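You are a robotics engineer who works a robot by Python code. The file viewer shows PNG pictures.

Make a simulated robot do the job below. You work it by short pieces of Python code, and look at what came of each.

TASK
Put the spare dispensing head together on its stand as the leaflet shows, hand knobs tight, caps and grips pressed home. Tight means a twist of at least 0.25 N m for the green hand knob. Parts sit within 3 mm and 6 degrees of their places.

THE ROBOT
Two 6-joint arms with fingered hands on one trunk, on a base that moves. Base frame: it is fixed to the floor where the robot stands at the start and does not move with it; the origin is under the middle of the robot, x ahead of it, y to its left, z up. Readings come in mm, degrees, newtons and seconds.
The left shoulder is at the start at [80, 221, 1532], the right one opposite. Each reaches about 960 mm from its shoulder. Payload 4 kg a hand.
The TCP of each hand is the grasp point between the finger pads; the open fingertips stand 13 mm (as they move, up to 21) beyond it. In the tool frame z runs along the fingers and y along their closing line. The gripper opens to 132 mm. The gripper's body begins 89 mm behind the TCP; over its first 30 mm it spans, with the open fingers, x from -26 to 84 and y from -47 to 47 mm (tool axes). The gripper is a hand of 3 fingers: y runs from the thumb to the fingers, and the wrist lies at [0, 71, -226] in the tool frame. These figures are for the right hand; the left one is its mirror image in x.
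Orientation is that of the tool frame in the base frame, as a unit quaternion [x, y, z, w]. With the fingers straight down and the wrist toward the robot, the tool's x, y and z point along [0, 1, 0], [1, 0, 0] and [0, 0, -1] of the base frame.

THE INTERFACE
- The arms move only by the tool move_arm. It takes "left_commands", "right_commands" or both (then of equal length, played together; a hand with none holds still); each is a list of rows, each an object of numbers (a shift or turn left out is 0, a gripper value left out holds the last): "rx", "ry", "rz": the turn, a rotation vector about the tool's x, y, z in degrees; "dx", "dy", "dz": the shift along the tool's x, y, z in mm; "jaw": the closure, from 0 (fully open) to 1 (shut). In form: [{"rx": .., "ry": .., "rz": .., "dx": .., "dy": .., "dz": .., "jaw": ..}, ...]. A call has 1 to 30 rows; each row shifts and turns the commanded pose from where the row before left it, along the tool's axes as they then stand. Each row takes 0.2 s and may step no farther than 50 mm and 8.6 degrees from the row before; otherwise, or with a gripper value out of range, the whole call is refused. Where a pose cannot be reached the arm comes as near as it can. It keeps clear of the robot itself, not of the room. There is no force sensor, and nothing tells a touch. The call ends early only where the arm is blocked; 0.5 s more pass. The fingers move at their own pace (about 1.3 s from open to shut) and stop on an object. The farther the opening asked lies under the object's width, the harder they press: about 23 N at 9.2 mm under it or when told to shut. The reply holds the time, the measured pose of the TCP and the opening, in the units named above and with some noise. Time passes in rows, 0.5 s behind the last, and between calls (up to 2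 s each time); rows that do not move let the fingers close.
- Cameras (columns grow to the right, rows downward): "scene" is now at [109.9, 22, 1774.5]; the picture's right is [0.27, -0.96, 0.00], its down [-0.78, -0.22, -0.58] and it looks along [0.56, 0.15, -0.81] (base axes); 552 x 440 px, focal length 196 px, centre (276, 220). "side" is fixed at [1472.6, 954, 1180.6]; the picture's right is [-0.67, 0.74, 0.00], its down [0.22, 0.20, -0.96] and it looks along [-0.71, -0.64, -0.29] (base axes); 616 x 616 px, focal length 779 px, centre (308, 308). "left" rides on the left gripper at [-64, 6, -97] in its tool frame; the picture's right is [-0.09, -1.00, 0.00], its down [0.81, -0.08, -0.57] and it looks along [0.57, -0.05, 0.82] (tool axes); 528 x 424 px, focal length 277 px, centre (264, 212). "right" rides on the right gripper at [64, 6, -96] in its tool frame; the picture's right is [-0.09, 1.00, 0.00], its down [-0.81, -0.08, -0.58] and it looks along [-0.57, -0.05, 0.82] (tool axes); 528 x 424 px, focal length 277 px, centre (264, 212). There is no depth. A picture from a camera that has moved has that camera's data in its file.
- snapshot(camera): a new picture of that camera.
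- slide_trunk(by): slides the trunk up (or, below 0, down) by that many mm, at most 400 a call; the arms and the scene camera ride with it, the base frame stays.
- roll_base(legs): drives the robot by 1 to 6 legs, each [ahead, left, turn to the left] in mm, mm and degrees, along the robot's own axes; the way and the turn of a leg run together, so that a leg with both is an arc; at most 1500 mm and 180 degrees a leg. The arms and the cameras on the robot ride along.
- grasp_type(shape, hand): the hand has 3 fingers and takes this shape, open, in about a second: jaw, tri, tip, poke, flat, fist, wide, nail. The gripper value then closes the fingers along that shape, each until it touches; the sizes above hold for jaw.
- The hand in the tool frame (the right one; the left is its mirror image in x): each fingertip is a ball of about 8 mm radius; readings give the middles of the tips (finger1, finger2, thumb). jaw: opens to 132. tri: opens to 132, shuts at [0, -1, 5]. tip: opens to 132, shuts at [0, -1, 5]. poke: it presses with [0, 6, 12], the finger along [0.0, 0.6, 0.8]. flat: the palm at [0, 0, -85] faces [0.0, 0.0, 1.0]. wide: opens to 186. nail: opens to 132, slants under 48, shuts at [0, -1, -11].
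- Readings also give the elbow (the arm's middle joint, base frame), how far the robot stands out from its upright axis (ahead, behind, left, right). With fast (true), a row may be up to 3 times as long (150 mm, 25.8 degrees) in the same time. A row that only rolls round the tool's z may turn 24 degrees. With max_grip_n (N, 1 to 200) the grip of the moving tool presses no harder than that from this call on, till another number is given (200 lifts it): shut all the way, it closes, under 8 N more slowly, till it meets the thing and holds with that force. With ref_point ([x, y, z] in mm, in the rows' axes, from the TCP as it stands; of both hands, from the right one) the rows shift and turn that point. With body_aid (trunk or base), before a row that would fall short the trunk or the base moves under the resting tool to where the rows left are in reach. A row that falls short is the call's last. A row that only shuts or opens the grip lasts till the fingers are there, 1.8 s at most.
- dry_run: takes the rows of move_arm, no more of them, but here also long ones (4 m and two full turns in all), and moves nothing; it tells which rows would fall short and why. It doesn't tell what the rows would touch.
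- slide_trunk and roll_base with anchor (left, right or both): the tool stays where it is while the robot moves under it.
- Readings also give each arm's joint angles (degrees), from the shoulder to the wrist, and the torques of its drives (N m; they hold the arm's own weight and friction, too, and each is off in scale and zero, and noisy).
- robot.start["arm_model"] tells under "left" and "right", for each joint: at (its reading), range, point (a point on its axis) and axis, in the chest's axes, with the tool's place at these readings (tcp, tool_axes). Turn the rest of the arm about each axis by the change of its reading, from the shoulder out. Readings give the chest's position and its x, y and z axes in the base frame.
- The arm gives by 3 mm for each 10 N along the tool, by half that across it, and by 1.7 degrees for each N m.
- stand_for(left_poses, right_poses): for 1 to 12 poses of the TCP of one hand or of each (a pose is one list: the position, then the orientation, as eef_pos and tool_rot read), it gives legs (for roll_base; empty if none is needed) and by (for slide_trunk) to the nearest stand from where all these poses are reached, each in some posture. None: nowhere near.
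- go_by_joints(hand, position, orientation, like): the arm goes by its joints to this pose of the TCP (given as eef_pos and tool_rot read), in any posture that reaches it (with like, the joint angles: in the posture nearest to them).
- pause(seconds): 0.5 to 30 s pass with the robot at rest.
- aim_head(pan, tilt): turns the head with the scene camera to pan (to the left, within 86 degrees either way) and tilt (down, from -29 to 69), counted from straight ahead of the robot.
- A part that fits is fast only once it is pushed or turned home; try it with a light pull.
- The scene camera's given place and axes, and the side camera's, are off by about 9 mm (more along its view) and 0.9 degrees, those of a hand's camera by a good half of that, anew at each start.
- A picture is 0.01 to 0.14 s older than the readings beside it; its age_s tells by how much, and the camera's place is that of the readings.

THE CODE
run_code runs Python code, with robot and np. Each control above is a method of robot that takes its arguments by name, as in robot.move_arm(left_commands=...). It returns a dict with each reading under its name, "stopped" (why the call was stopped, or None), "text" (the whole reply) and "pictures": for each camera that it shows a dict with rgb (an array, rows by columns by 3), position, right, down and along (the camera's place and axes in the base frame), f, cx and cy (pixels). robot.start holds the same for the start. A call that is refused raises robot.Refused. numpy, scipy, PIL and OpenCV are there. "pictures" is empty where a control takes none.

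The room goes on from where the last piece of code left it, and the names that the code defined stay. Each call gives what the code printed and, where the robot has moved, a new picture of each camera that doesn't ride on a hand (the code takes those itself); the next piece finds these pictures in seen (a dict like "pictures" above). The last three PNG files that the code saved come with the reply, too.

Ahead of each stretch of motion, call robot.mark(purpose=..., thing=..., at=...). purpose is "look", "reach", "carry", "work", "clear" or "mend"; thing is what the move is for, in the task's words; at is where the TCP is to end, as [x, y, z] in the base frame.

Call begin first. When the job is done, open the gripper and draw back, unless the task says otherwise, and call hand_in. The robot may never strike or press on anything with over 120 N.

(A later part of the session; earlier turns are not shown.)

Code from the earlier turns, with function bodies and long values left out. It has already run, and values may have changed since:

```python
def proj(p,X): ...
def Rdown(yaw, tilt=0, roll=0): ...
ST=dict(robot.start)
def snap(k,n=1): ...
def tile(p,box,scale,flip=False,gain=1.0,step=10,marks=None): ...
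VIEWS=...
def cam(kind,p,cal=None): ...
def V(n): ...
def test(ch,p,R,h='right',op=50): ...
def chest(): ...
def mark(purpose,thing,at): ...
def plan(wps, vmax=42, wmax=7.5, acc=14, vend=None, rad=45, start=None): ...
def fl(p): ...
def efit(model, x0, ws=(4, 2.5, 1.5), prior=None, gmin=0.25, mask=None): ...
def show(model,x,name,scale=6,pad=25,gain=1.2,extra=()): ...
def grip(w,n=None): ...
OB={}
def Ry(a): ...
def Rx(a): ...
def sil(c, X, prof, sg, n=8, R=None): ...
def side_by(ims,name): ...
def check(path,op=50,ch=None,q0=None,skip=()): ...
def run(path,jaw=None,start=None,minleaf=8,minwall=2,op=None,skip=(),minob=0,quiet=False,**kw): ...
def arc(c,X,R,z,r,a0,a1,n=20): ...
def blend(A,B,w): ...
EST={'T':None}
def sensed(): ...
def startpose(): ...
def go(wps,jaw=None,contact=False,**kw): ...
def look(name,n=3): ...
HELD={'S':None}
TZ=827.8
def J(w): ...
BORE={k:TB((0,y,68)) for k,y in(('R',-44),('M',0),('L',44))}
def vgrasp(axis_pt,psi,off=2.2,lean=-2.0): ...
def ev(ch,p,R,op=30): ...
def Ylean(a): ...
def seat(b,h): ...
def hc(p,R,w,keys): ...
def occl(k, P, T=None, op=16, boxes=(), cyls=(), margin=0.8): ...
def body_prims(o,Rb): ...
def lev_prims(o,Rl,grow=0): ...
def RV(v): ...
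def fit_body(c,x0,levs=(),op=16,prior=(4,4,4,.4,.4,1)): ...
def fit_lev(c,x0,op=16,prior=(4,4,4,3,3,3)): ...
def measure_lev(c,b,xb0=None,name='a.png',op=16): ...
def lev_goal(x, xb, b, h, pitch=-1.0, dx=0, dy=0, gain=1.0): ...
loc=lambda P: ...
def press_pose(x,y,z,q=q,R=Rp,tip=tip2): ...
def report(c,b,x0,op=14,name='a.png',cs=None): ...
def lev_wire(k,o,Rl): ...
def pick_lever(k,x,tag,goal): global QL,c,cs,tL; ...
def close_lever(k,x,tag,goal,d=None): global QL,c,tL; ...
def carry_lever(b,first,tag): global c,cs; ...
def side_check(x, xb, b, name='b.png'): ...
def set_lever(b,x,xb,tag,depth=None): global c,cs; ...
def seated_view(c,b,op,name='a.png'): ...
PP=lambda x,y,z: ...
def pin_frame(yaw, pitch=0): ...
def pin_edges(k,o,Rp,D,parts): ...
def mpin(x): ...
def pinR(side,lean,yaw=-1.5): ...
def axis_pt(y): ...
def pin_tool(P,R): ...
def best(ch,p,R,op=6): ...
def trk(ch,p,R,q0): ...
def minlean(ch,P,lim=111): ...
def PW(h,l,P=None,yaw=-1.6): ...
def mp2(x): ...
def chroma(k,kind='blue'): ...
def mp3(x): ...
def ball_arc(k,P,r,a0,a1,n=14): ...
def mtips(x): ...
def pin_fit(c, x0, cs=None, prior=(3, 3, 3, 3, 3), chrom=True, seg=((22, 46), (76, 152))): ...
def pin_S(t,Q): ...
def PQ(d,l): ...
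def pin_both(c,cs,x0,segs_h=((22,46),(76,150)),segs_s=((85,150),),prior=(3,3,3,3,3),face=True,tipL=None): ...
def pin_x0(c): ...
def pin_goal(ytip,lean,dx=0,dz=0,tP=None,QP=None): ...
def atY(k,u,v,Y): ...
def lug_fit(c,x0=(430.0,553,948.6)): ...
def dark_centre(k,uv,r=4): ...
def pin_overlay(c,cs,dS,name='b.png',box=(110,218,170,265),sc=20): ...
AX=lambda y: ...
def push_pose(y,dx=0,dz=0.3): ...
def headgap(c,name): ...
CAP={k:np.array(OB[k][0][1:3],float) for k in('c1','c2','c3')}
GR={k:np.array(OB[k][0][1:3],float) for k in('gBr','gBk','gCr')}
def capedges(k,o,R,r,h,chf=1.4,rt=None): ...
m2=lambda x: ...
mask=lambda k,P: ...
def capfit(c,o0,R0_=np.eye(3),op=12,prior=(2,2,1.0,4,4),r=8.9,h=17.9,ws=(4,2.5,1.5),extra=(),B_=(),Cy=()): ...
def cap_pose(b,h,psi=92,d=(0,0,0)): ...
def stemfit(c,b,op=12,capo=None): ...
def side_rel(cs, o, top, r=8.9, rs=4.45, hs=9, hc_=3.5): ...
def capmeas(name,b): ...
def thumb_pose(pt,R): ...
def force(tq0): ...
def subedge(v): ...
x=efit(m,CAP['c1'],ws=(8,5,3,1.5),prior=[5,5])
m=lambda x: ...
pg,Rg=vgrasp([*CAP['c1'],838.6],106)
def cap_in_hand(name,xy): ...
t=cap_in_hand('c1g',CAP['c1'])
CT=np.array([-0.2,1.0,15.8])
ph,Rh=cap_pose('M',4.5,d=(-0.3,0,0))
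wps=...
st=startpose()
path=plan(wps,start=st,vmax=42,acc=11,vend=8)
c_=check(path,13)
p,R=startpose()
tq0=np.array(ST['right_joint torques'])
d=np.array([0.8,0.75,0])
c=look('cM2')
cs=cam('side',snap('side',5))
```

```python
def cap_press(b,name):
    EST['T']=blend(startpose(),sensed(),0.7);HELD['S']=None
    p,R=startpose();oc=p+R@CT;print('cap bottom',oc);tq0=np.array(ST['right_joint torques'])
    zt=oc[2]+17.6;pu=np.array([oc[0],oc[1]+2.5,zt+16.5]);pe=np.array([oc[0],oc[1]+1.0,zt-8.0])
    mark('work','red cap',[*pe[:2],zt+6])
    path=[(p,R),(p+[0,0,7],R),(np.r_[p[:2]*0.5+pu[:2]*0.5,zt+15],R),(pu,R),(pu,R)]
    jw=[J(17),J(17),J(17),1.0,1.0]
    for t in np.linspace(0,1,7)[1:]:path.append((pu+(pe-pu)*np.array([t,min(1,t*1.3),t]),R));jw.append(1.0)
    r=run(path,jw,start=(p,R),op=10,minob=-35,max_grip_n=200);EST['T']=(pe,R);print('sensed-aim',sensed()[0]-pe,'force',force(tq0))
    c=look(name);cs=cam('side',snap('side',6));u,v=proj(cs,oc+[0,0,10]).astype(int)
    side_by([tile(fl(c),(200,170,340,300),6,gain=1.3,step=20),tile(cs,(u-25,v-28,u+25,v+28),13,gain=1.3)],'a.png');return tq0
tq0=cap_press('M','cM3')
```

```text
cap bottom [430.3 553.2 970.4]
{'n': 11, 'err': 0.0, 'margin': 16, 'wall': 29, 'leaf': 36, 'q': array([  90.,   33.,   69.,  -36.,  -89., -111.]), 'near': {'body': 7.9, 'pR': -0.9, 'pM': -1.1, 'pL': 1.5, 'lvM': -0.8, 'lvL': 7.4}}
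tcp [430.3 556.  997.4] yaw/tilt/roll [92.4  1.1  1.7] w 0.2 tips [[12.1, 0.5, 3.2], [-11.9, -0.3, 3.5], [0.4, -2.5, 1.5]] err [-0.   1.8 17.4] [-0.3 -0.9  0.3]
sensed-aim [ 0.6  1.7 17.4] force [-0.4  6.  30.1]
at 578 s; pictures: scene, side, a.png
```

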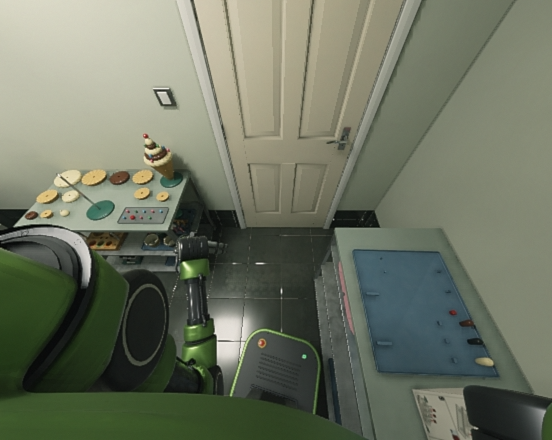

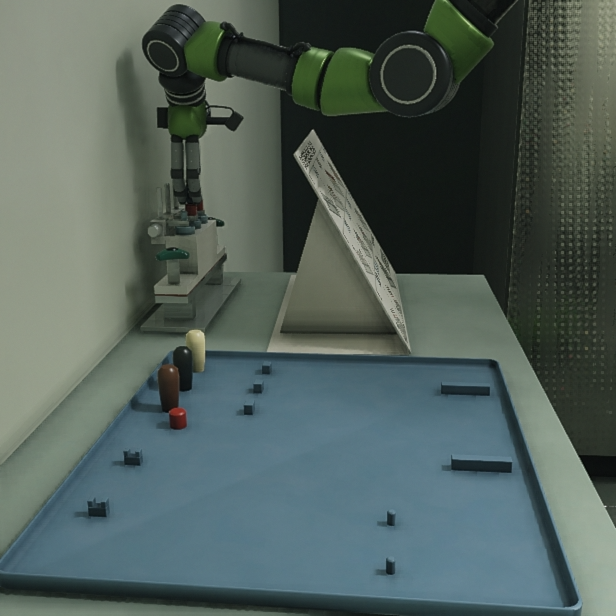

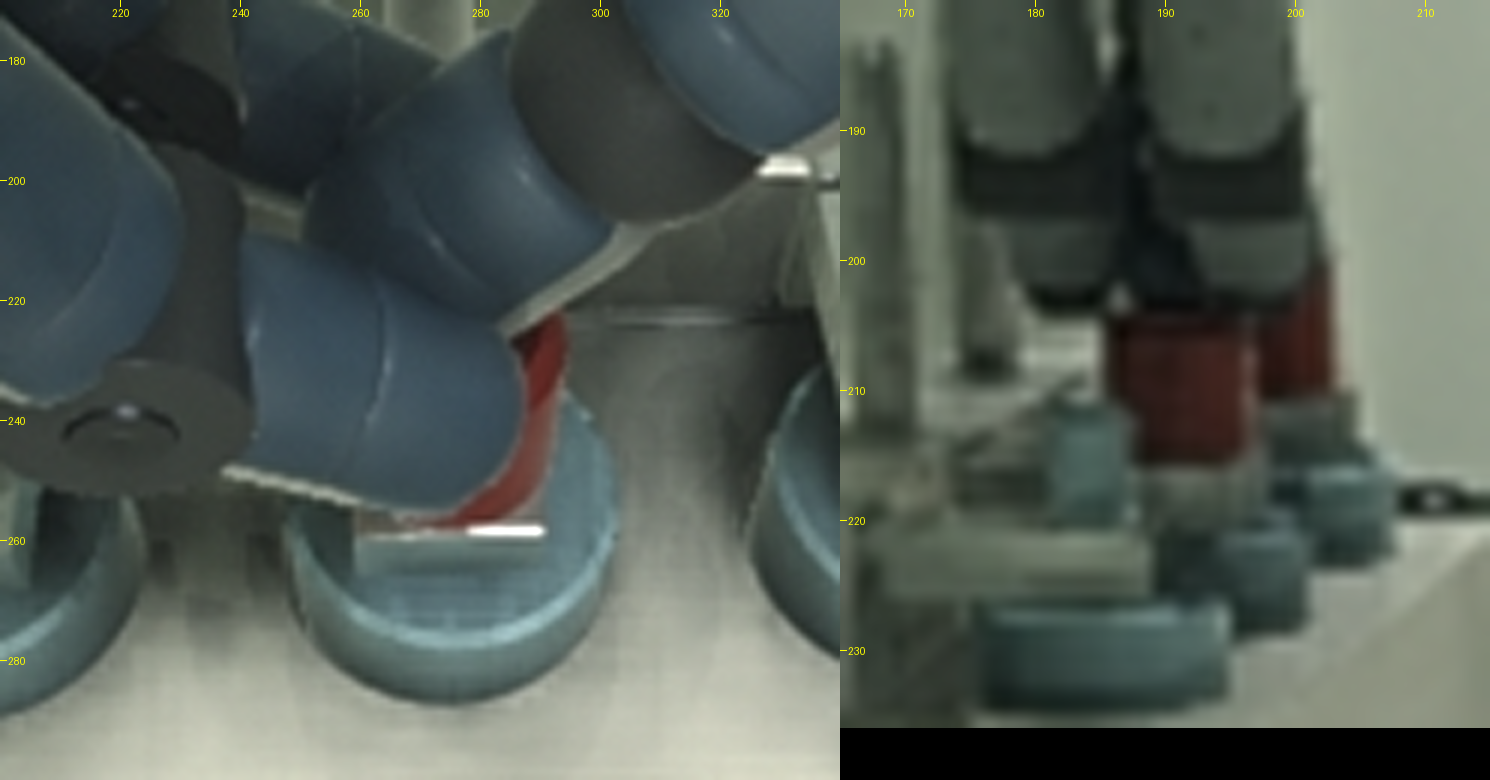

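```python
OB['pM'].append(('c',*BORE['M'][:2],8.9,968.5,987.2))
p,R=startpose();pg,Rg=vgrasp([*CAP['c2'],838.8],66)
wps=[(p+[0,0,38],R),(np.array([420,700,1020.]),Ylean(4)@Rdown(90)@Rx(-2)),(np.array([372,960,965.]),Ylean(5)@Rdown(72)@Rx(-2)),(pg+[0,-3,62],Ylean(2)@Rg),(pg+[0,0,24],Rg)]
st=startpose();path=plan(wps,start=st,rad=18);c_=check(path[2:],22);print(len(path),c_,check.tr[:,7].round())
assert c_['margin']>=5 and min(list(c_['near'].values())+[99])>4
mark('reach','red cap',pg)
r=go(wps,rad=18,op=22,jaw=lambda n:[1.0]*2+[J(22)]*(n-2),minob=-10,max_grip_n=8)
c=look('c2h')
m=lambda x:capedges(c,[x[0],x[1],TZ],np.eye(3),8.8,17.7,1.8)
x=efit(m,CAP['c2'],ws=(8,5,3,1.5),prior=[5,5]);print(x,efit.info)
show(m,x,'a.png',scale=5,pad=70)
```

```text
16 {'n': 14, 'err': 39.5, 'margin': 0, 'wall': 35, 'leaf': 45, 'q': array([  45.,   38.,   42.,  -23., -111.,  -38.]), 'near': {}} [19. 16. 13. 10.  7.  3.  0.  0.  0.  0.  0.  0.  2.  4.]
Traceback (most recent call last):
  File "code346", line 5, in <module>
    assert c_['margin']>=5 and min(list(c_['near'].values())+[99])>4
           ^^^^^^^^^^^^^^^^^^^^^^^^^^^^^^^^^^^^^^^^^^^^^^^^^^^^^^^^^
AssertionError
at 578 s; pictures: none, as the robot has not moved
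```

```python
pg,Rg=vgrasp([*CAP['c2'],838.8],158)
wps=[(p+[0,0,38],R),(np.array([420,700,1020.]),Ylean(2)@Rdown(104)@Rx(-2)),(np.array([368,965,955.]),Rdown(148)@Rx(-2)),(pg+[0,-2,62],Rg),(pg+[0,0,24],Rg)]
st=startpose();path=plan(wps,start=st,rad=18);c_=check(path[2:],22);print(len(path),c_,check.tr[:,7].round())
assert c_['margin']>=5 and min(list(c_['near'].values())+[99])>4
mark('reach','red cap',pg)
r=go(wps,rad=18,op=22,jaw=lambda n:[1.0]*2+[J(22)]*(n-2),minob=-10,max_grip_n=8)
c=look('c2h')
m=lambda x:capedges(c,[x[0],x[1],TZ],np.eye(3),8.8,17.7,1.8)
x=efit(m,CAP['c2'],ws=(8,5,3,1.5),prior=[5,5]);print(x,efit.info)
show(m,x,'a.png',scale=4,pad=110)
```

```text
16 {'n': 14, 'err': 0.0, 'margin': 18, 'wall': 33, 'leaf': 45, 'q': array([  44.,   19.,   72.,  -32.,  -69., -121.]), 'near': {'gBr': 9.7}} [20. 19. 18. 18. 20. 21. 23. 25. 27. 30. 34. 40. 44. 46.]
{'n': 16, 'err': 0.0, 'margin': 16, 'wall': 29, 'leaf': 44, 'q': array([  44.,   19.,   72.,  -32.,  -69., -121.]), 'near': {'gBr': 9.7, 'pR': 4.7, 'pM': 0.8, 'pL': 9.4}}
tcp [ 353.3 1012.5  866. ] yaw/tilt/roll [157.6  -1.9   0.6] w 21.6 tips [[11.9, 18.5, 4.8], [-12.0, 18.5, 4.8], [0.6, -20.1, 4.0]] err [ 1.9  1.8 -1.3] [-0.2  0.1 -0.4]
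sensed - aim [ 1.3  1.4 -1.5]
[ 349.5 1010.7] n 52/52 med 0.16
at 581 s; pictures: scene, side, a.png
```

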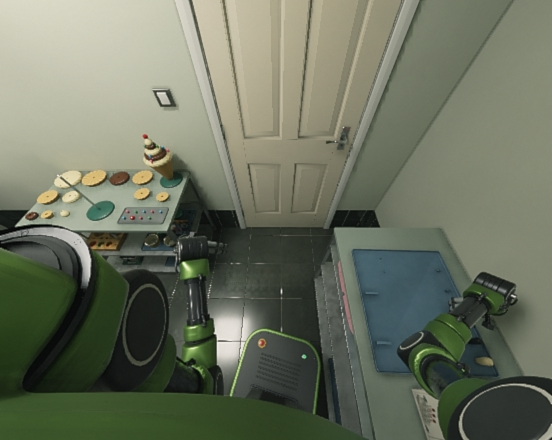

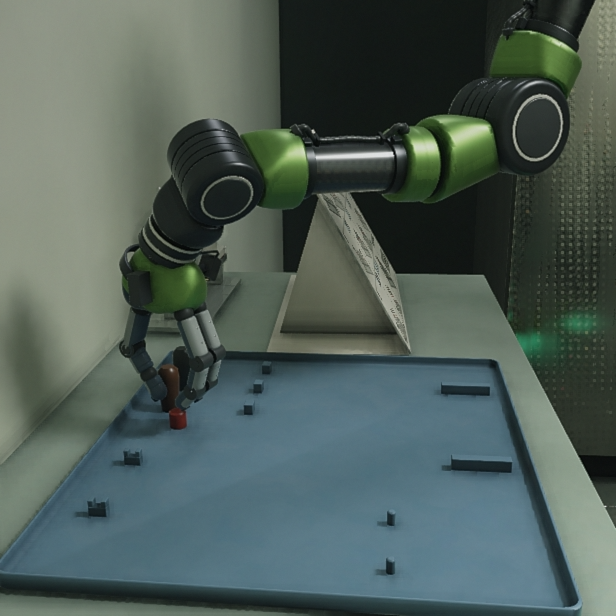

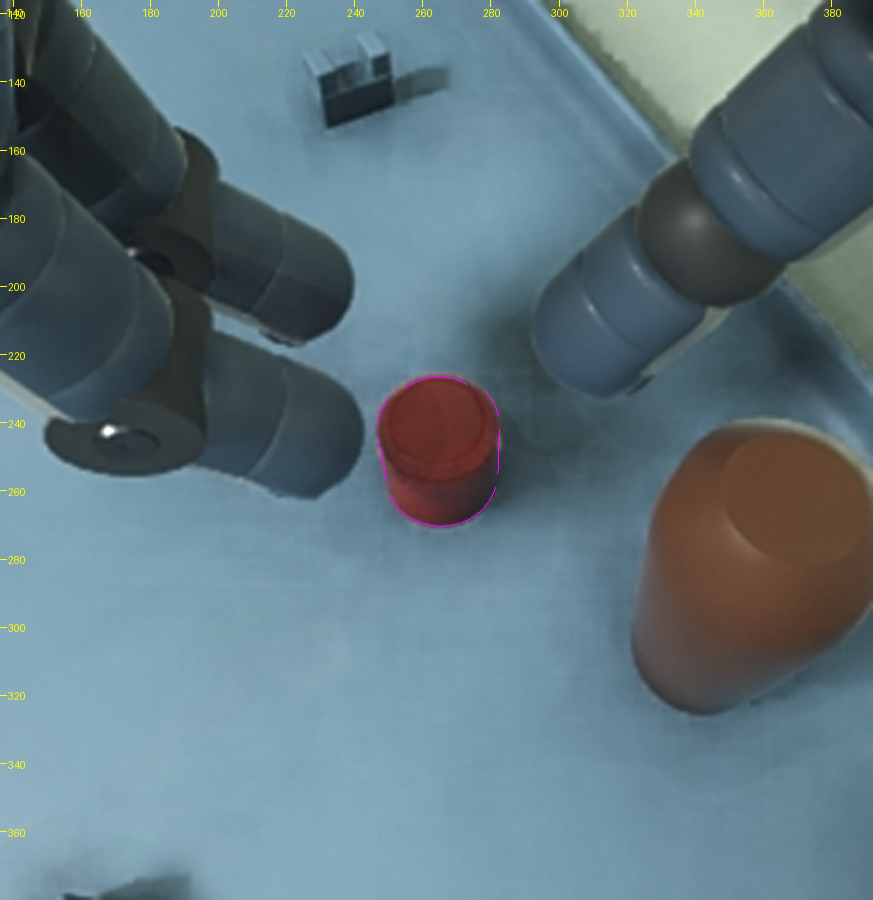

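```python
CAP['c2']=x.copy();pg,Rg=vgrasp([*CAP['c2'],839.3],158)
r=go([(pg,Rg)],vmax=14,op=22,skip=('c2',))
t=cap_in_hand('c2g',CAP['c2'])
if abs(t[0])<1.3 and abs(t[1]-1.8)<1.5 and t[2]<17.8:
    grip(7.5,8)
    p,R=startpose();mark('carry','red cap',BORE['L']+[0,0,54])
    r=go([(p+[0,0,16],R)],vmax=10,acc=6,op=13,skip=('c2',))
    c=look('c2l');side_by([tile(fl(V(n)),(215,170,310,270),6,gain=1.3) for n in('c3l','c2l')],'b.png')
```

```text
{'n': 2, 'err': 0.0, 'margin': 47, 'wall': 99, 'leaf': 137, 'q': array([  44.,   19.,   69.,  -33.,  -67., -119.]), 'near': {'floor': 2.7, 'gBr': 9.1}}
tcp [ 349.8 1008.   843.7] yaw/tilt/roll [158.3  -1.9   0.7] w 21.6 tips [[11.9, 18.5, 4.8], [-12.0, 18.5, 4.8], [0.6, -20.1, 4.0]] err [-1.9 -1.8 -0.1] [-0.1  0.   0.3]
sensed - aim [-2.  -0.5 -0.5]
[ 349.8 1011.5  827.4] n 52/52 med 0.30 bottom in tool [-1.5  0.8 16.2]
at 582 s; pictures: scene, side, a.png
```

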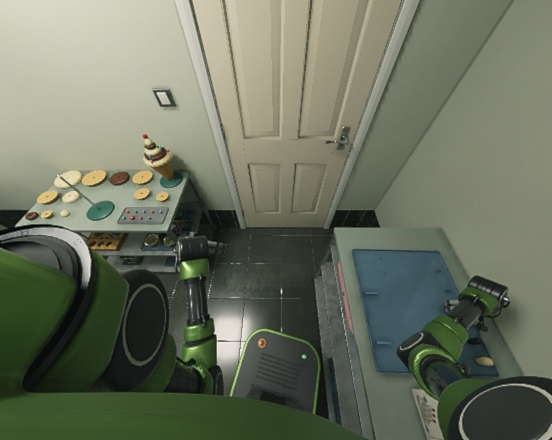

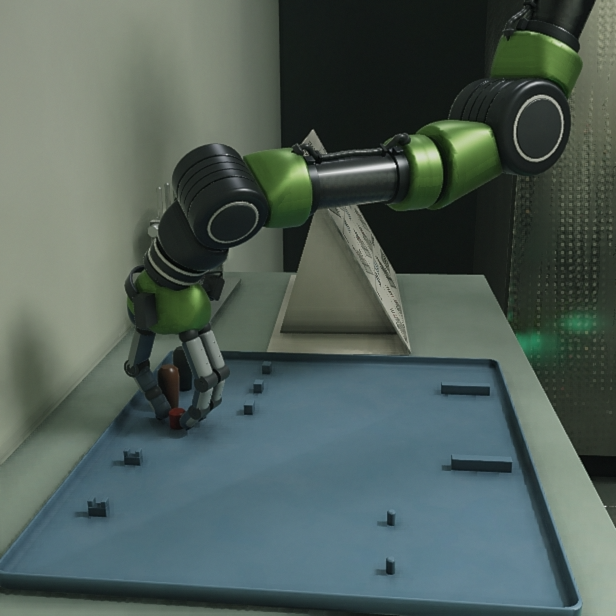

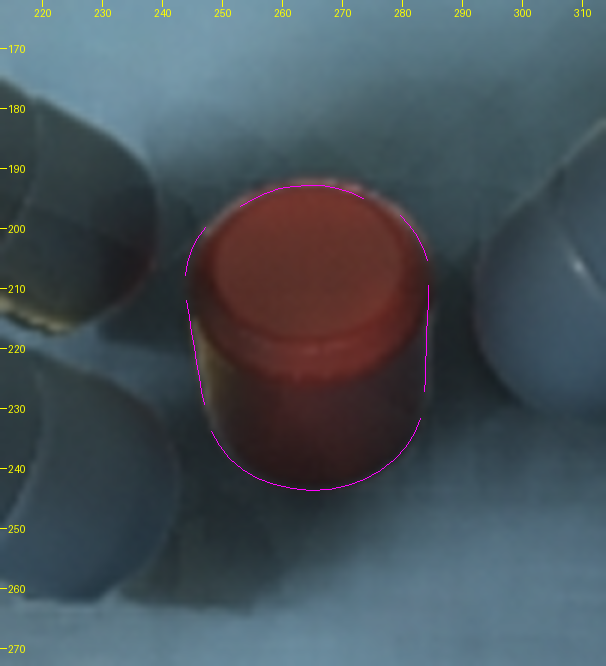

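```python
p,R=startpose();p1=p+R@np.array([-1.5,-0.8,-0.3])
r=run([(p1,R)],[J(18)],start=(p,R),op=22,skip=('c2',));EST['T']=(p1,R)
grip(7.5,8);c=look('c2c')
p,R=startpose();mark('carry','red cap',BORE['L']+[0,0,54])
r=go([(p+[0,0,16],R)],vmax=10,acc=6,op=13,skip=('c2',))
c=look('c2l');side_by([tile(fl(V(n)),(215,170,310,270),5,gain=1.3) for n in('c3l','c2c','c2l')],'b.png')
```

```text
{'n': 1, 'err': 0.0, 'margin': 48, 'wall': 100, 'leaf': 138, 'q': array([  44.,   19.,   68.,  -33.,  -67., -119.]), 'near': {'floor': 2.7, 'gBr': 10.0}}
tcp [ 352.1 1011.3  843.7] yaw/tilt/roll [158.2  -1.9   0.7] w 20.3 tips [[11.4, 17.7, 5.3], [-11.3, 18.0, 5.0], [0.5, -18.4, 3.8]] err [ 0.3  0.6 -0.1] [-0.  -0.1  0. ]
grip: tcp [ 352.  1011.2  843.7] yaw/tilt/roll [158.2  -1.9   0.7] w 8.2 tips [[12.1, 11.5, 5.1], [-12.5, 11.9, 6.3], [-0.3, -13.3, 4.8]] None
{'n': 3, 'err': 0.0, 'margin': 46, 'wall': 102, 'leaf': 138, 'q': array([  44.,   19.,   72.,  -32.,  -69., -121.]), 'near': {'floor': 7.2, 'gBr': 9.7}}
tcp [ 351.6 1011.7  858.6] yaw/tilt/roll [158.3  -1.9   0.7] w 8.3 tips [[12.1, 11.5, 5.1], [-12.5, 11.9, 6.3], [-0.3, -13.3, 4.8]] err [-0.2  1.  -1.2] [-0.  -0.1  0.1]
sensed - aim [ 0.3  0.6 -1.3]
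at 585 s; pictures: scene, side, b.png
```

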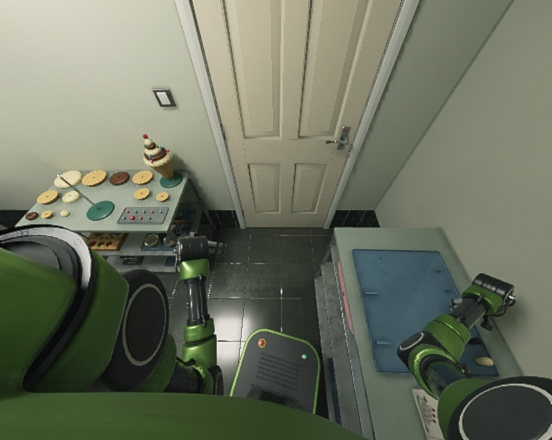

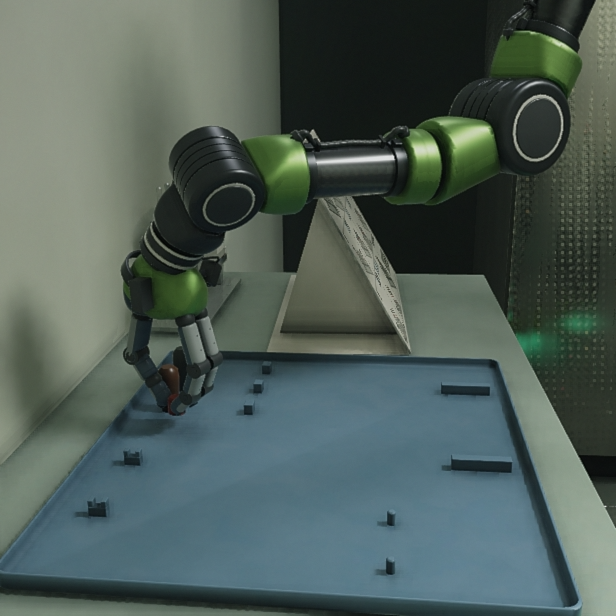

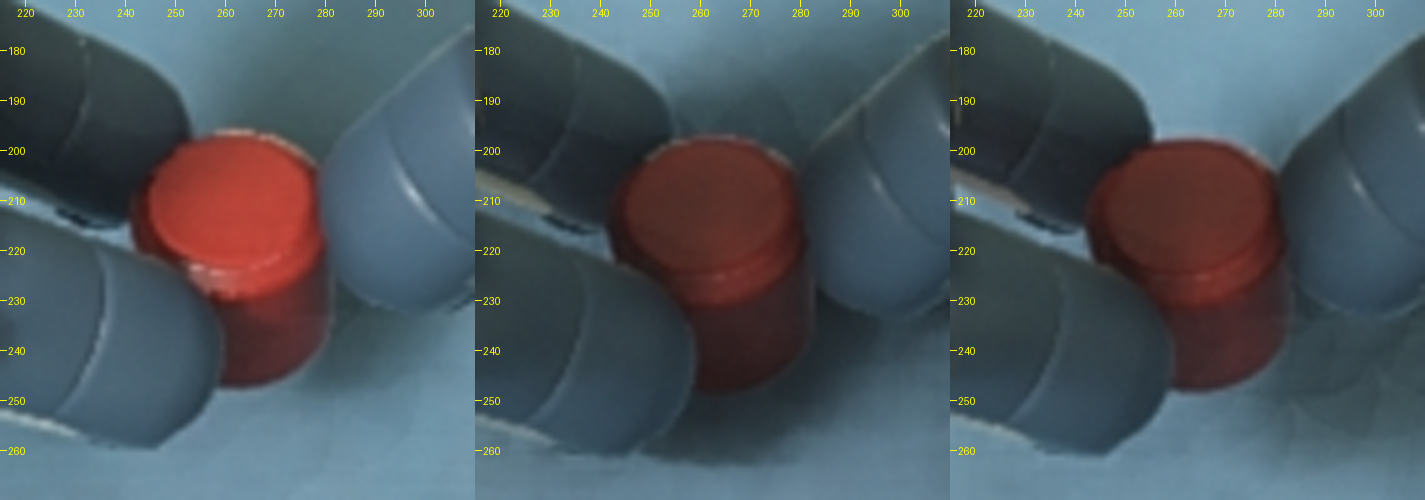

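```python
OB.pop('c2');CT=np.array([-0.1,1.0,17.6]);CR=Rg.T.copy()
HELD['S']=np.array([[0.2,1.2,8.3,9.0],[0.2,1.2,13.3,4.0]])
p,R=startpose();ph,Rh=cap_pose('L',4.0,d=(0,0.3,0))
wps=[(p+[0,0,58],R),(np.array([405,830,1000.]),Ylean(2)@Rdown(118)@Rx(-2)),(np.array([426,690,1016.]),Rdown(97)@Rx(-2)),(ph+[-1,16,10],Rh),(ph,Rh)]
st=startpose();path=plan(wps,start=st,vmax=40,acc=10,vend=8,rad=30);c_=check(path,10);print(len(path),c_)
assert c_['margin']>=8 and min(c_['near'].values())>3
mark('carry','red cap',ph)
r=go(wps,vmax=40,acc=10,vend=8,op=10,rad=30)
c,cs,o,top=capmeas('cL1','L')
```

```text
17 {'n': 17, 'err': 0.0, 'margin': 14, 'wall': 28, 'leaf': 40, 'q': array([  87.,   33.,   74.,  -37.,  -95., -111.]), 'near': {'gBr': 10.2, 'pL': 4.3}}
{'n': 17, 'err': 0.0, 'margin': 14, 'wall': 28, 'leaf': 40, 'q': array([  87.,   33.,   74.,  -37.,  -95., -111.]), 'near': {'gBr': 10.2, 'pL': 4.3}}
tcp [ 431.1  595.1 1004.8] yaw/tilt/roll [91.7  0.   1.9] w 8.3 tips [[12.1, 11.5, 5.1], [-12.5, 11.9, 6.3], [-0.3, -13.3, 4.8]] err [-0.  -0.5  0.4] [-0.1 -0.1 -0.3]
sensed - aim [-0.8 -0.1  0.2]
cap tilt [-4.2  1.1] n 49/64 med 0.27 tool [ 0.1  0.7 17.6]
bore [430.9 598.1 947.9] n 83/108 med 0.24
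hand: cap - stem top [-0.5 -1.3  4.7]  nominal [-0.3 -1.   4.7]
side: across -1.09 up 4.78 e [0.97, 0.23, 0.0] n 22/22 med 0.35 n 18/18 med 0.09
at 590 s; pictures: scene, side, a.png
```

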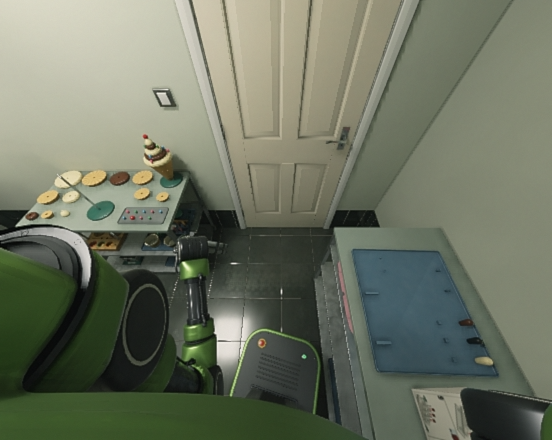

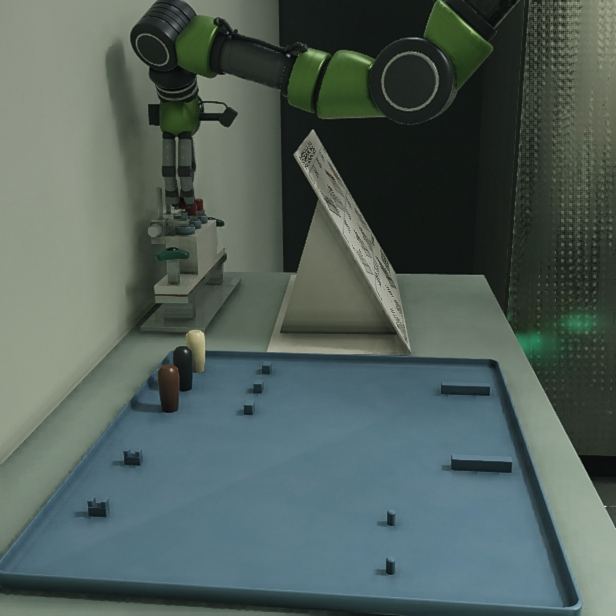

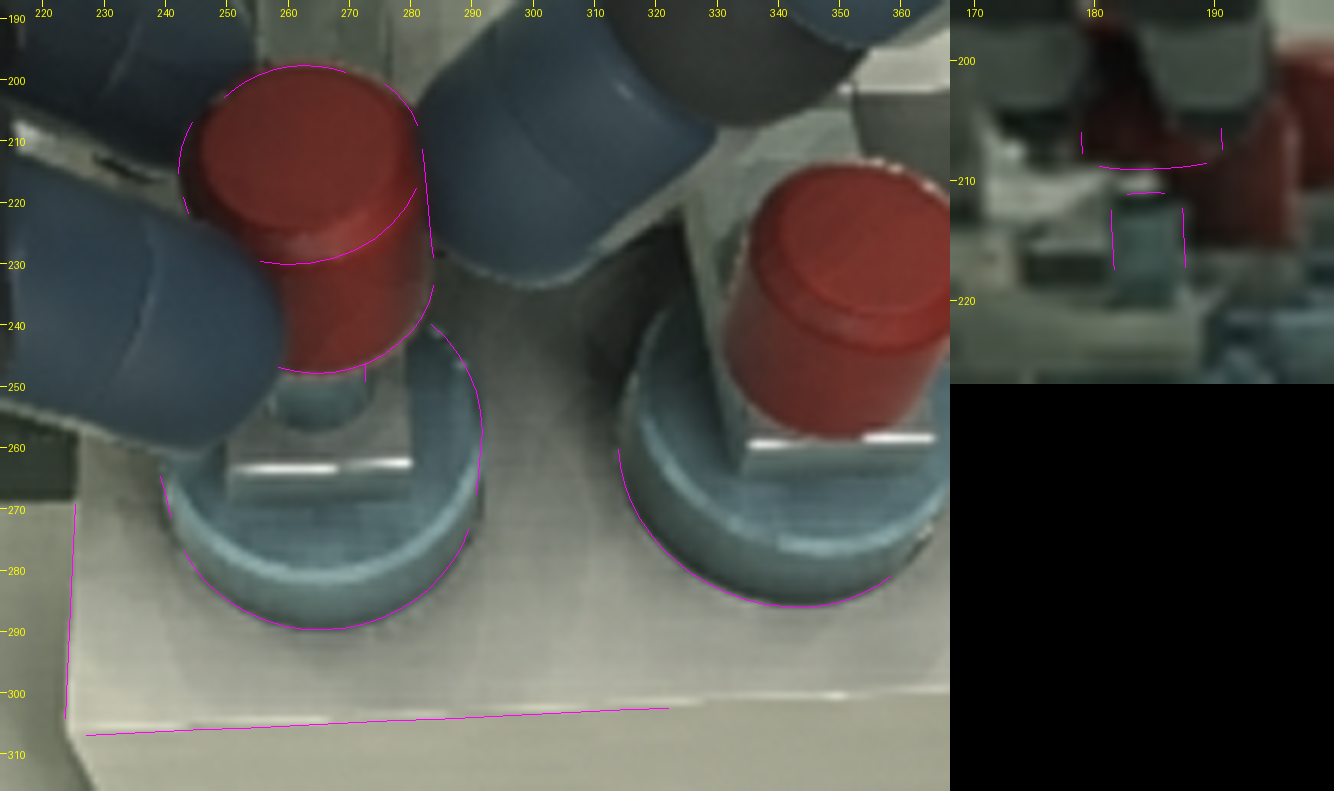

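```python
p,R=startpose();tq0=np.array(ST['right_joint torques']);d=np.array([0.6,1.0,0])
mark('work','red cap',p+d+[0,0,-18])
r=go([(p+d+[0,0,-2.5],R),(p+d+[0,0,-18],R)],vmax=5,op=10,contact=True,minob=-20,rad=1)
print('force',force(tq0))
c=look('cL2');cs=cam('side',snap('side',5))
side_by([tile(fl(c),(200,170,340,300),6,gain=1.3,step=20),tile(cs,(160,180,215,240),13,gain=1.3)],'a.png')
```

```text
{'n': 4, 'err': 0.0, 'margin': 20, 'wall': 28, 'leaf': 35, 'q': array([  86.,   32.,   72.,  -37.,  -93., -109.]), 'near': {'body': 11.1, 'pM': 1.7, 'pL': -12.4, 'lvL': 0.3}}
tcp [429.5 596.6 986.6] yaw/tilt/roll [91.8 -0.1  2. ] w 8.3 tips [[12.1, 11.5, 5.1], [-12.5, 11.9, 6.3], [-0.3, -13.3, 4.8]] err [-1.7  0.2  0.1] [0.  0.1 0. ]
sensed - aim [-0.3 -0.3 -0.3]
force [-0.2  0.2  0.2]
at 591 s; pictures: scene, side, a.png
```

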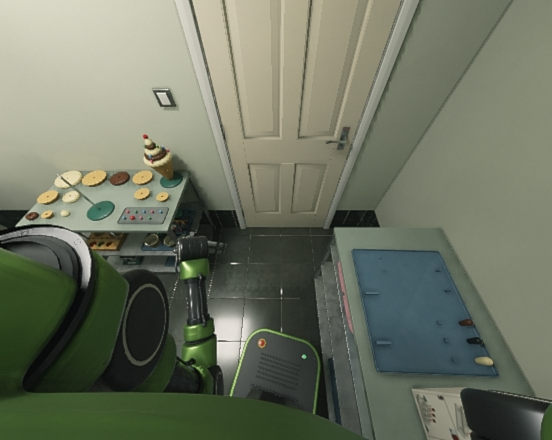

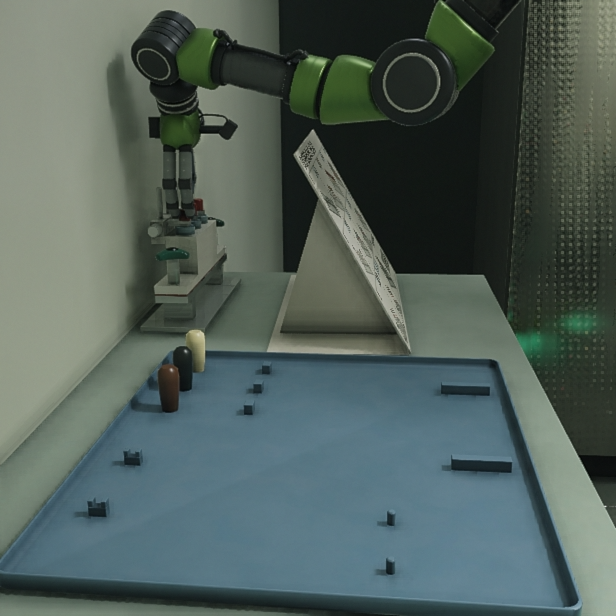

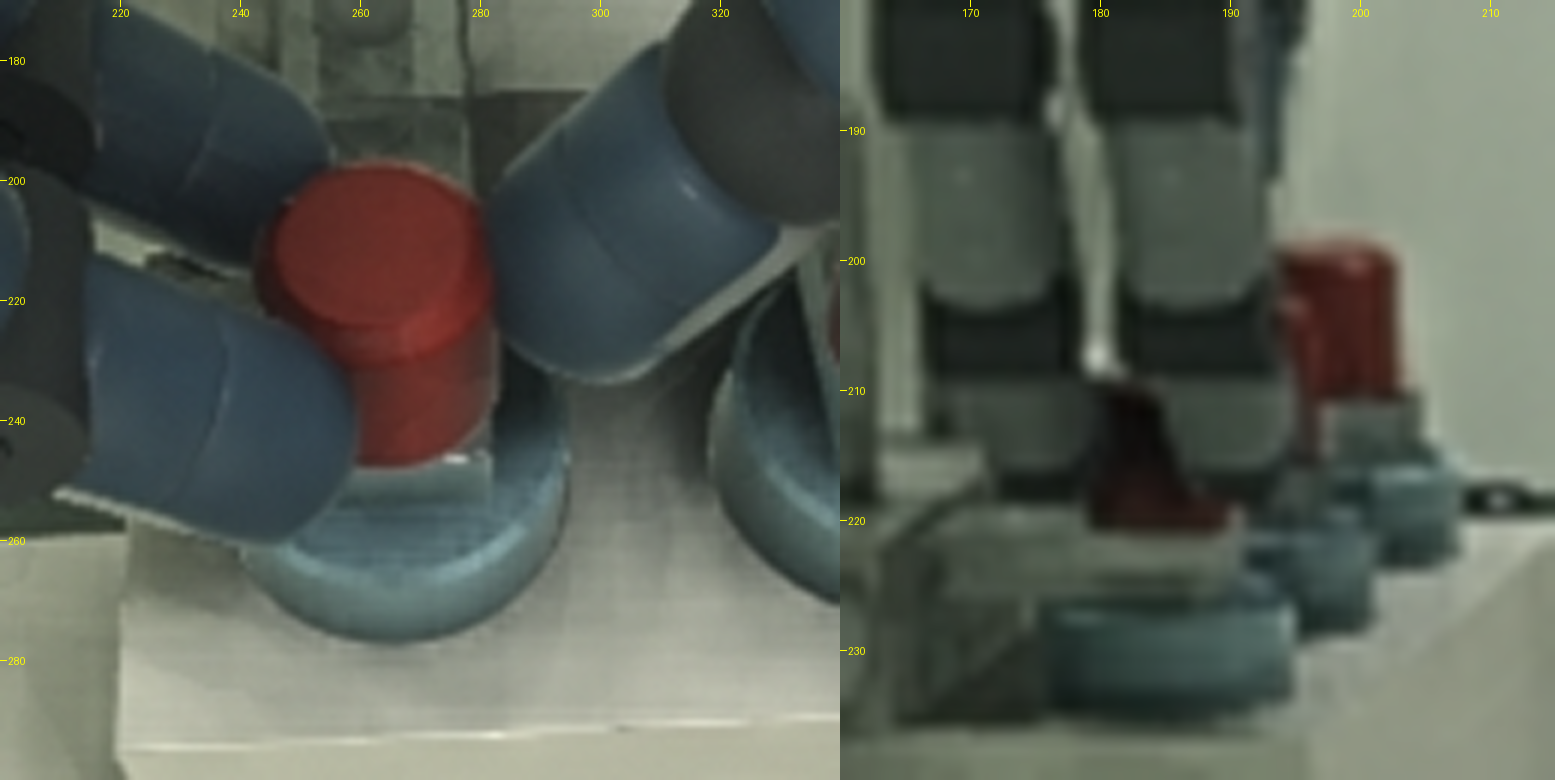

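```python
CT=np.array([-0.1,0.8,16.8])
tq0=cap_press('L','cL3')
```

```text
cap bottom [431.  597.6 969.5]
{'n': 11, 'err': 0.0, 'margin': 19, 'wall': 28, 'leaf': 32, 'q': array([  86.,   32.,   71.,  -37.,  -93., -108.]), 'near': {'body': 8.1, 'pM': -0.9, 'pL': -1.6, 'lvL': -1.8, 'pin': 11.1}}
tcp [431.7 597.3 998. ] yaw/tilt/roll [91.9  0.6  1.9] w 0.0 tips [[12.5, 1.9, 2.2], [-12.2, 1.8, 3.2], [-0.2, 0.5, 0.2]] err [ 0.7 -1.3 18.9] [-0.1 -0.7  0.1]
sensed-aim [ 1.  -0.6 18.2] force [-1.5  3.4 31.5]
at 594 s; pictures: scene, side, a.png
```

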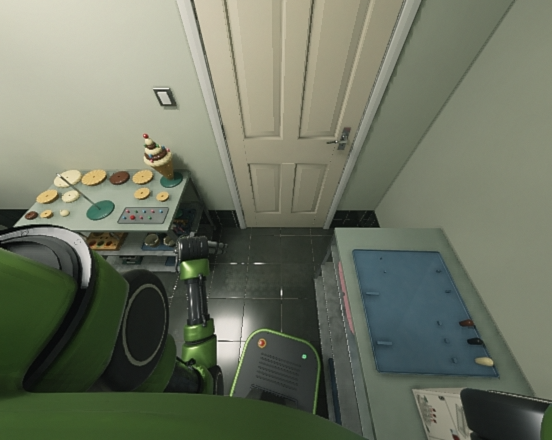

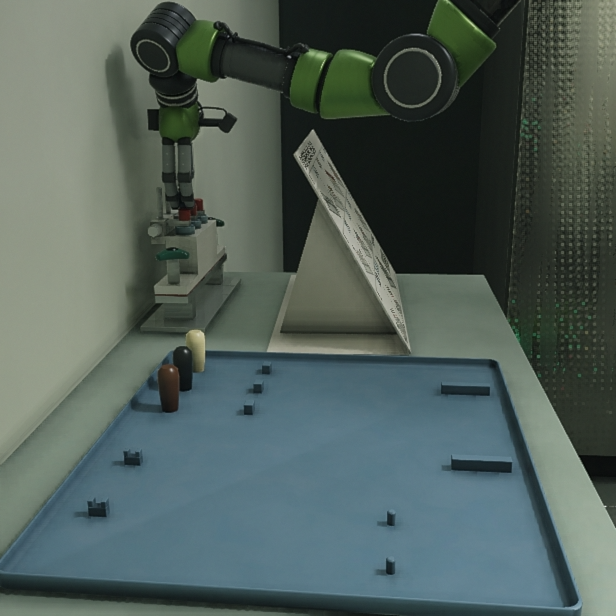

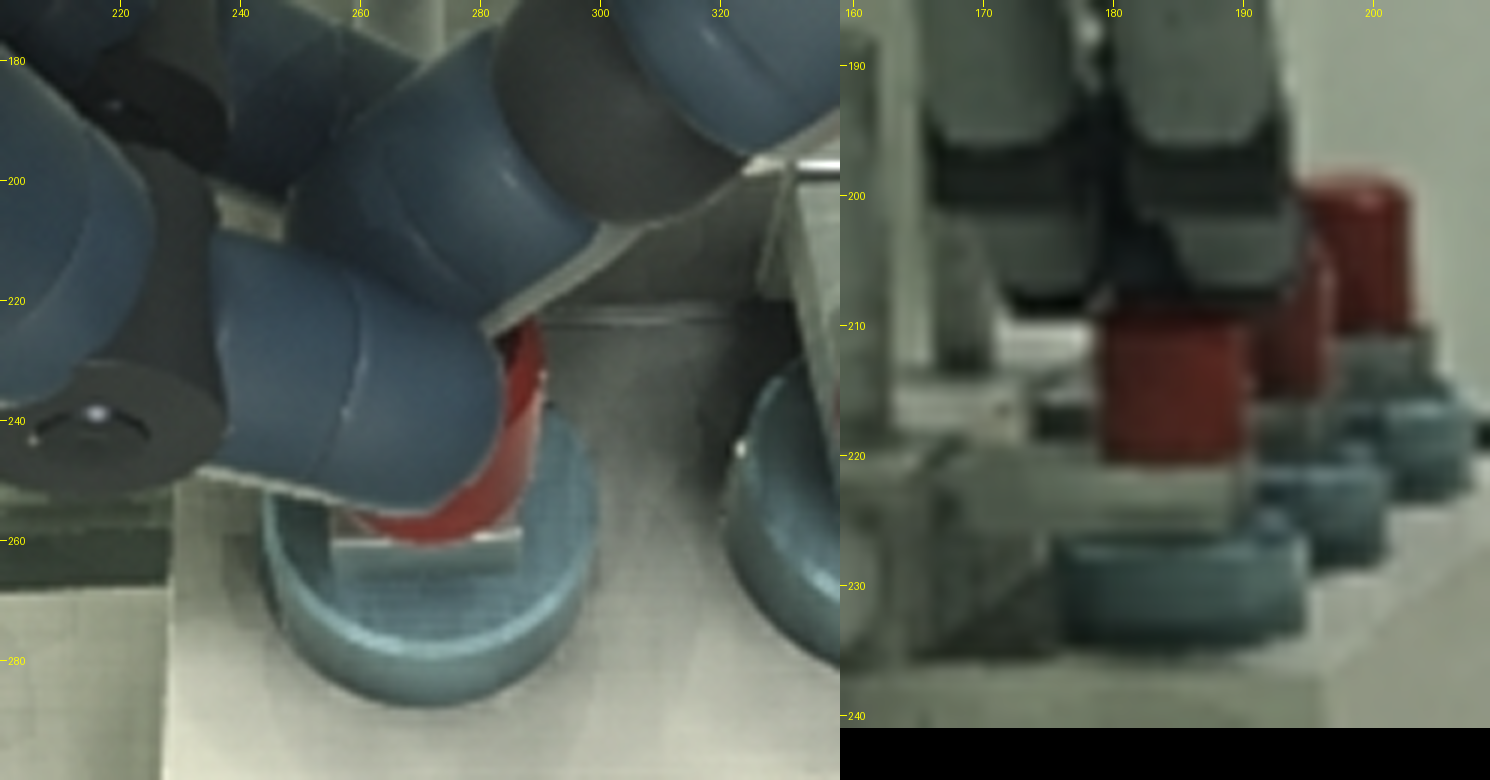

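```python
OB['pL'].append(('c',*BORE['L'][:2],8.9,968.5,987.2))
cs=cam('side',snap('side',8));k1=V('c1h');k2=V('c2h');k3=V('c2g')
side_by([tile(cs,(150,322,215,420),9,gain=1.4),tile(fl(k1),(355,230,480,340),6,gain=1.3,step=20)],'a.png')
```

```text
at 594 s; pictures: a.png
```

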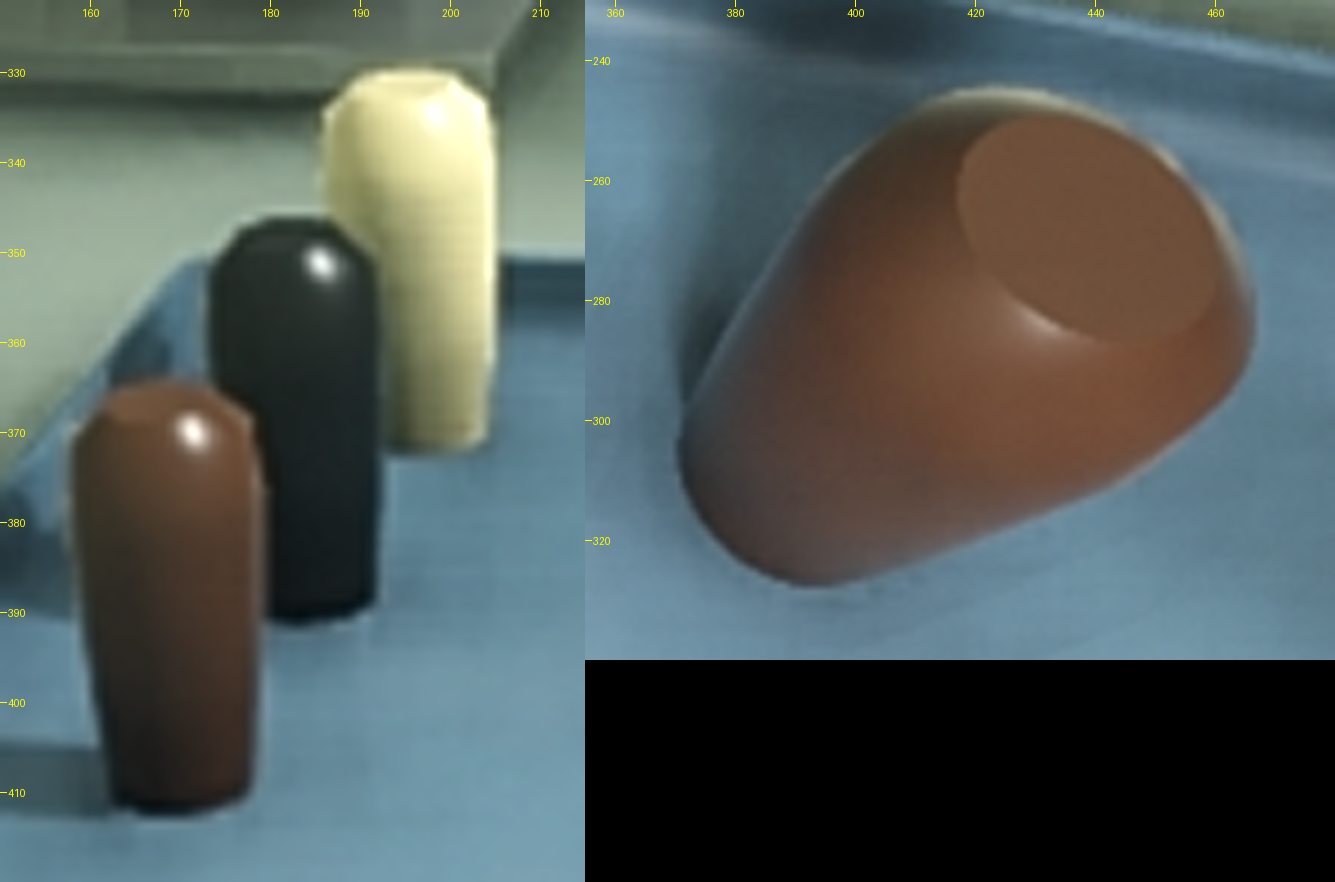

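```python
def gripedges(k,o,R,P,top=True):
    o=np.array(o,float);r0,z1,r1,z2,r2,H,r3=P
    M=[(k,sil(k,o,((1,r0+(r1-r0)/z1),(z1-1,r1-(r1-r0)/z1)),sg,n=14,R=R)) for sg in(-1,1)]
    M+=[(k,sil(k,o,((z1+1,r1+(r2-r1)/(z2-z1)),(z2-1,r2-(r2-r1)/(z2-z1))),sg,n=7,R=R)) for sg in(-1,1)]
    if k['rgb'].shape[1]==528:
        M+=[(k,arc(k,o,R,0,r0,-55,55,12)),(k,arc(k,o,R,H,r3,0,345,24)),(k,arc(k,o,R,z2,r2,105,150,7)),(k,arc(k,o,R,z2,r2,210,255,7))]
    else:
        M+=[(k,arc(k,o,R,0,r0,-55,55,8)),(k,arc(k,o,R,H,r3,125,235,8))]+[(k,sil(k,o,((z2+1,r2+(r3-r2)/(H-z2)),(H-1,r3-(r3-r2)/(H-z2))),sg,n=4,R=R)) for sg in(-1,1)]
    return M
I3=np.eye(3)
def m(x):return gripedges(k1,[x[7],x[8],TZ],I3,x[:7])+gripedges(k2,[x[9],x[10],TZ],I3,x[:7])+gripedges(cs,[x[11],x[8],x[12]],I3,x[:7])
x0=[8.8,34,11.7,47,10.6,53,6.6,368,972,368,972,368,TZ]
x=efit(m,x0,ws=(7,5,3,2,1.5),prior=[2,4,2,4,2,4,2,5,5,5,5,5,3],gmin=0.15);print(x,efit.info)
GP=x[:7].copy();show(m,x,'a.png',scale=5,pad=8)
```

```text
[  8.9  36.2  11.5  44.2  11.   50.3   7.  368.  971.  368.3 970.  368.1 826.9] n 250/250 med 0.19
at 594 s; pictures: a.png
```

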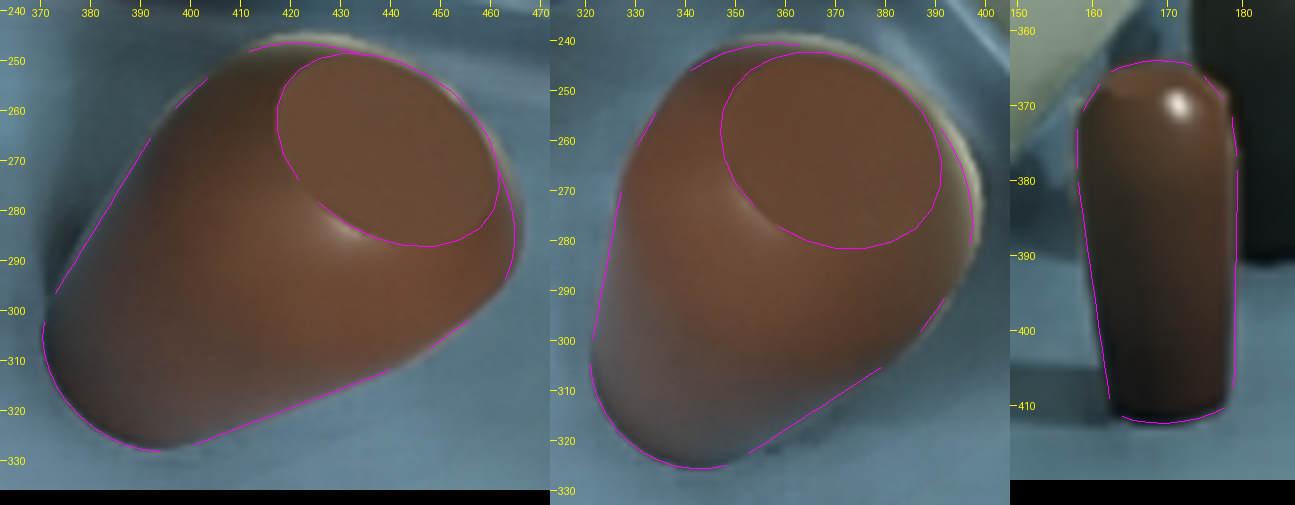

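```python
GP=np.array([8.9,35.5,11.6,44.6,11.1,50.3,7.0])
def gob(xy,z0):return [('c',*xy,10.2,z0,z0+20),('c',*xy,11.6,z0+20,z0+44.8),('c',*xy,9.2,z0+44,z0+48),('c',*xy,7.2,z0+44,z0+50.4)]
GR['gBr']=np.array([368.1,970.7]);GR['gBk']=GR['gBk']+[0.2,-0.8];GR['gCr']=GR['gCr']+[0.2,-0.6]
for k in GR:OB[k]=gob(GR[k],TZ)
def GRot(psi,lean):return Rdown(psi)@Ry(-lean)@Rx(-2)
print(GRot(90,9)[:,2])
def ggrasp(axis_pt,psi,lean,off=1.7):
    R=GRot(psi,lean);return np.array(axis_pt,float)-R@np.array([0,off,4.4]),R
ch=chest()
for k in('gCr','gBk','gBr'):
    for psi in(92,105,120):
        p,R=ggrasp([*GR[k],TZ+37],psi,9);print(k,psi,ev(ch,p,R),hc(p,R,30,[j for j in GR if j!=k]))
OB['tR']=gob(seat('R',0)[:2],993.5)
for lean in(7,9,11):
  for psi in(85,92,100,110,120):
    p,R=ggrasp(seat('M',0)*[1,1,0]+[0,0,1005.5+37],psi,lean);t=test(ch,p,R,op=26);p2,_=ggrasp(seat('R',0)*[1,1,0]+[0,0,1030+37],psi,lean);t2=test(ch,p2,R,op=20)
    print(lean,psi,'M: margin %d wall %.1f'%(t[1],t[2][0]),hc(p,R,19,['tR'])[0],hc(p,R,26,['tR'])[0],hc(p,R,26,['lvL'])[0],' R: margin %d wall %.1f'%(t2[1],t2[2][0]))
OB.pop('tR')
```

```text
[ 0.2  0.  -1. ]
gCr 92 m20 l63 j 16 (np.float64(2.6), 'gBk', 118, 64)
gCr 105 m28 l50 j 13 (np.float64(1.0), 'gBk', 115, 51)
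gCr 120 m37 l44 j 11 (np.float64(4.8), 'gBk', 111, 45)
gBk 92 m18 l99 j 19 (np.float64(2.0), 'gCr', 117, 115)
gBk 105 m25 l99 j 17 (np.float64(1.2), 'gBr', 114, 101)
gBk 120 m34 l86 j 14 (np.float64(5.1), 'gBr', 110, 87)
gBr 92 m16 l99 j 24 (np.float64(2.2), 'gBk', 116, 157)
gBr 105 m23 l99 j 21 (np.float64(4.4), 'gBk', 112, 157)
gBr 120 m32 l99 j 18 (np.float64(11.3), 'gBk', 108, 141)
7 85 M: margin 16 wall 9.3 2.5 0.1 24.5  R: margin 12 wall 9.8
7 92 M: margin 16 wall 7.3 2.3 -0.1 26.1  R: margin 12 wall 7.8
7 100 M: margin 15 wall 5.3 2.9 0.8 25.8  R: margin 11 wall 5.9
7 110 M: margin 14 wall 3.4 5.0 3.5 24.7  R: margin 10 wall 3.9
7 120 M: margin 13 wall 2.0 8.1 7.2 24.2  R: margin 9 wall 2.5
9 85 M: margin 16 wall 13.6 2.5 0.2 24.2  R: margin 12 wall 14.2
9 92 M: margin 16 wall 11.6 2.3 -0.2 25.8  R: margin 11 wall 12.2
9 100 M: margin 15 wall 9.6 2.8 0.7 26.2  R: margin 11 wall 10.1
9 110 M: margin 14 wall 7.4 4.8 3.3 25.0  R: margin 10 wall 8.0
9 120 M: margin 12 wall 5.0 7.9 6.9 24.6  R: margin 8 wall 6.3
11 85 M: margin 16 wall 18.0 2.5 0.2 23.8  R: margin 12 wall 18.5
11 92 M: margin 15 wall 16.0 2.2 -0.2 25.5  R: margin 11 wall 16.6
11 100 M: margin 14 wall 13.9 2.7 0.6 26.5  R: margin 10 wall 14.4
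11 110 M: margin 13 wall 11.5 4.7 3.1 25.4  R: margin 9 wall 12.1
11 120 M: margin 12 wall 6.3 7.7 6.7 25.0  R: margin 8 wall 7.5
at 594 s; pictures: none, as the robot has not moved
```

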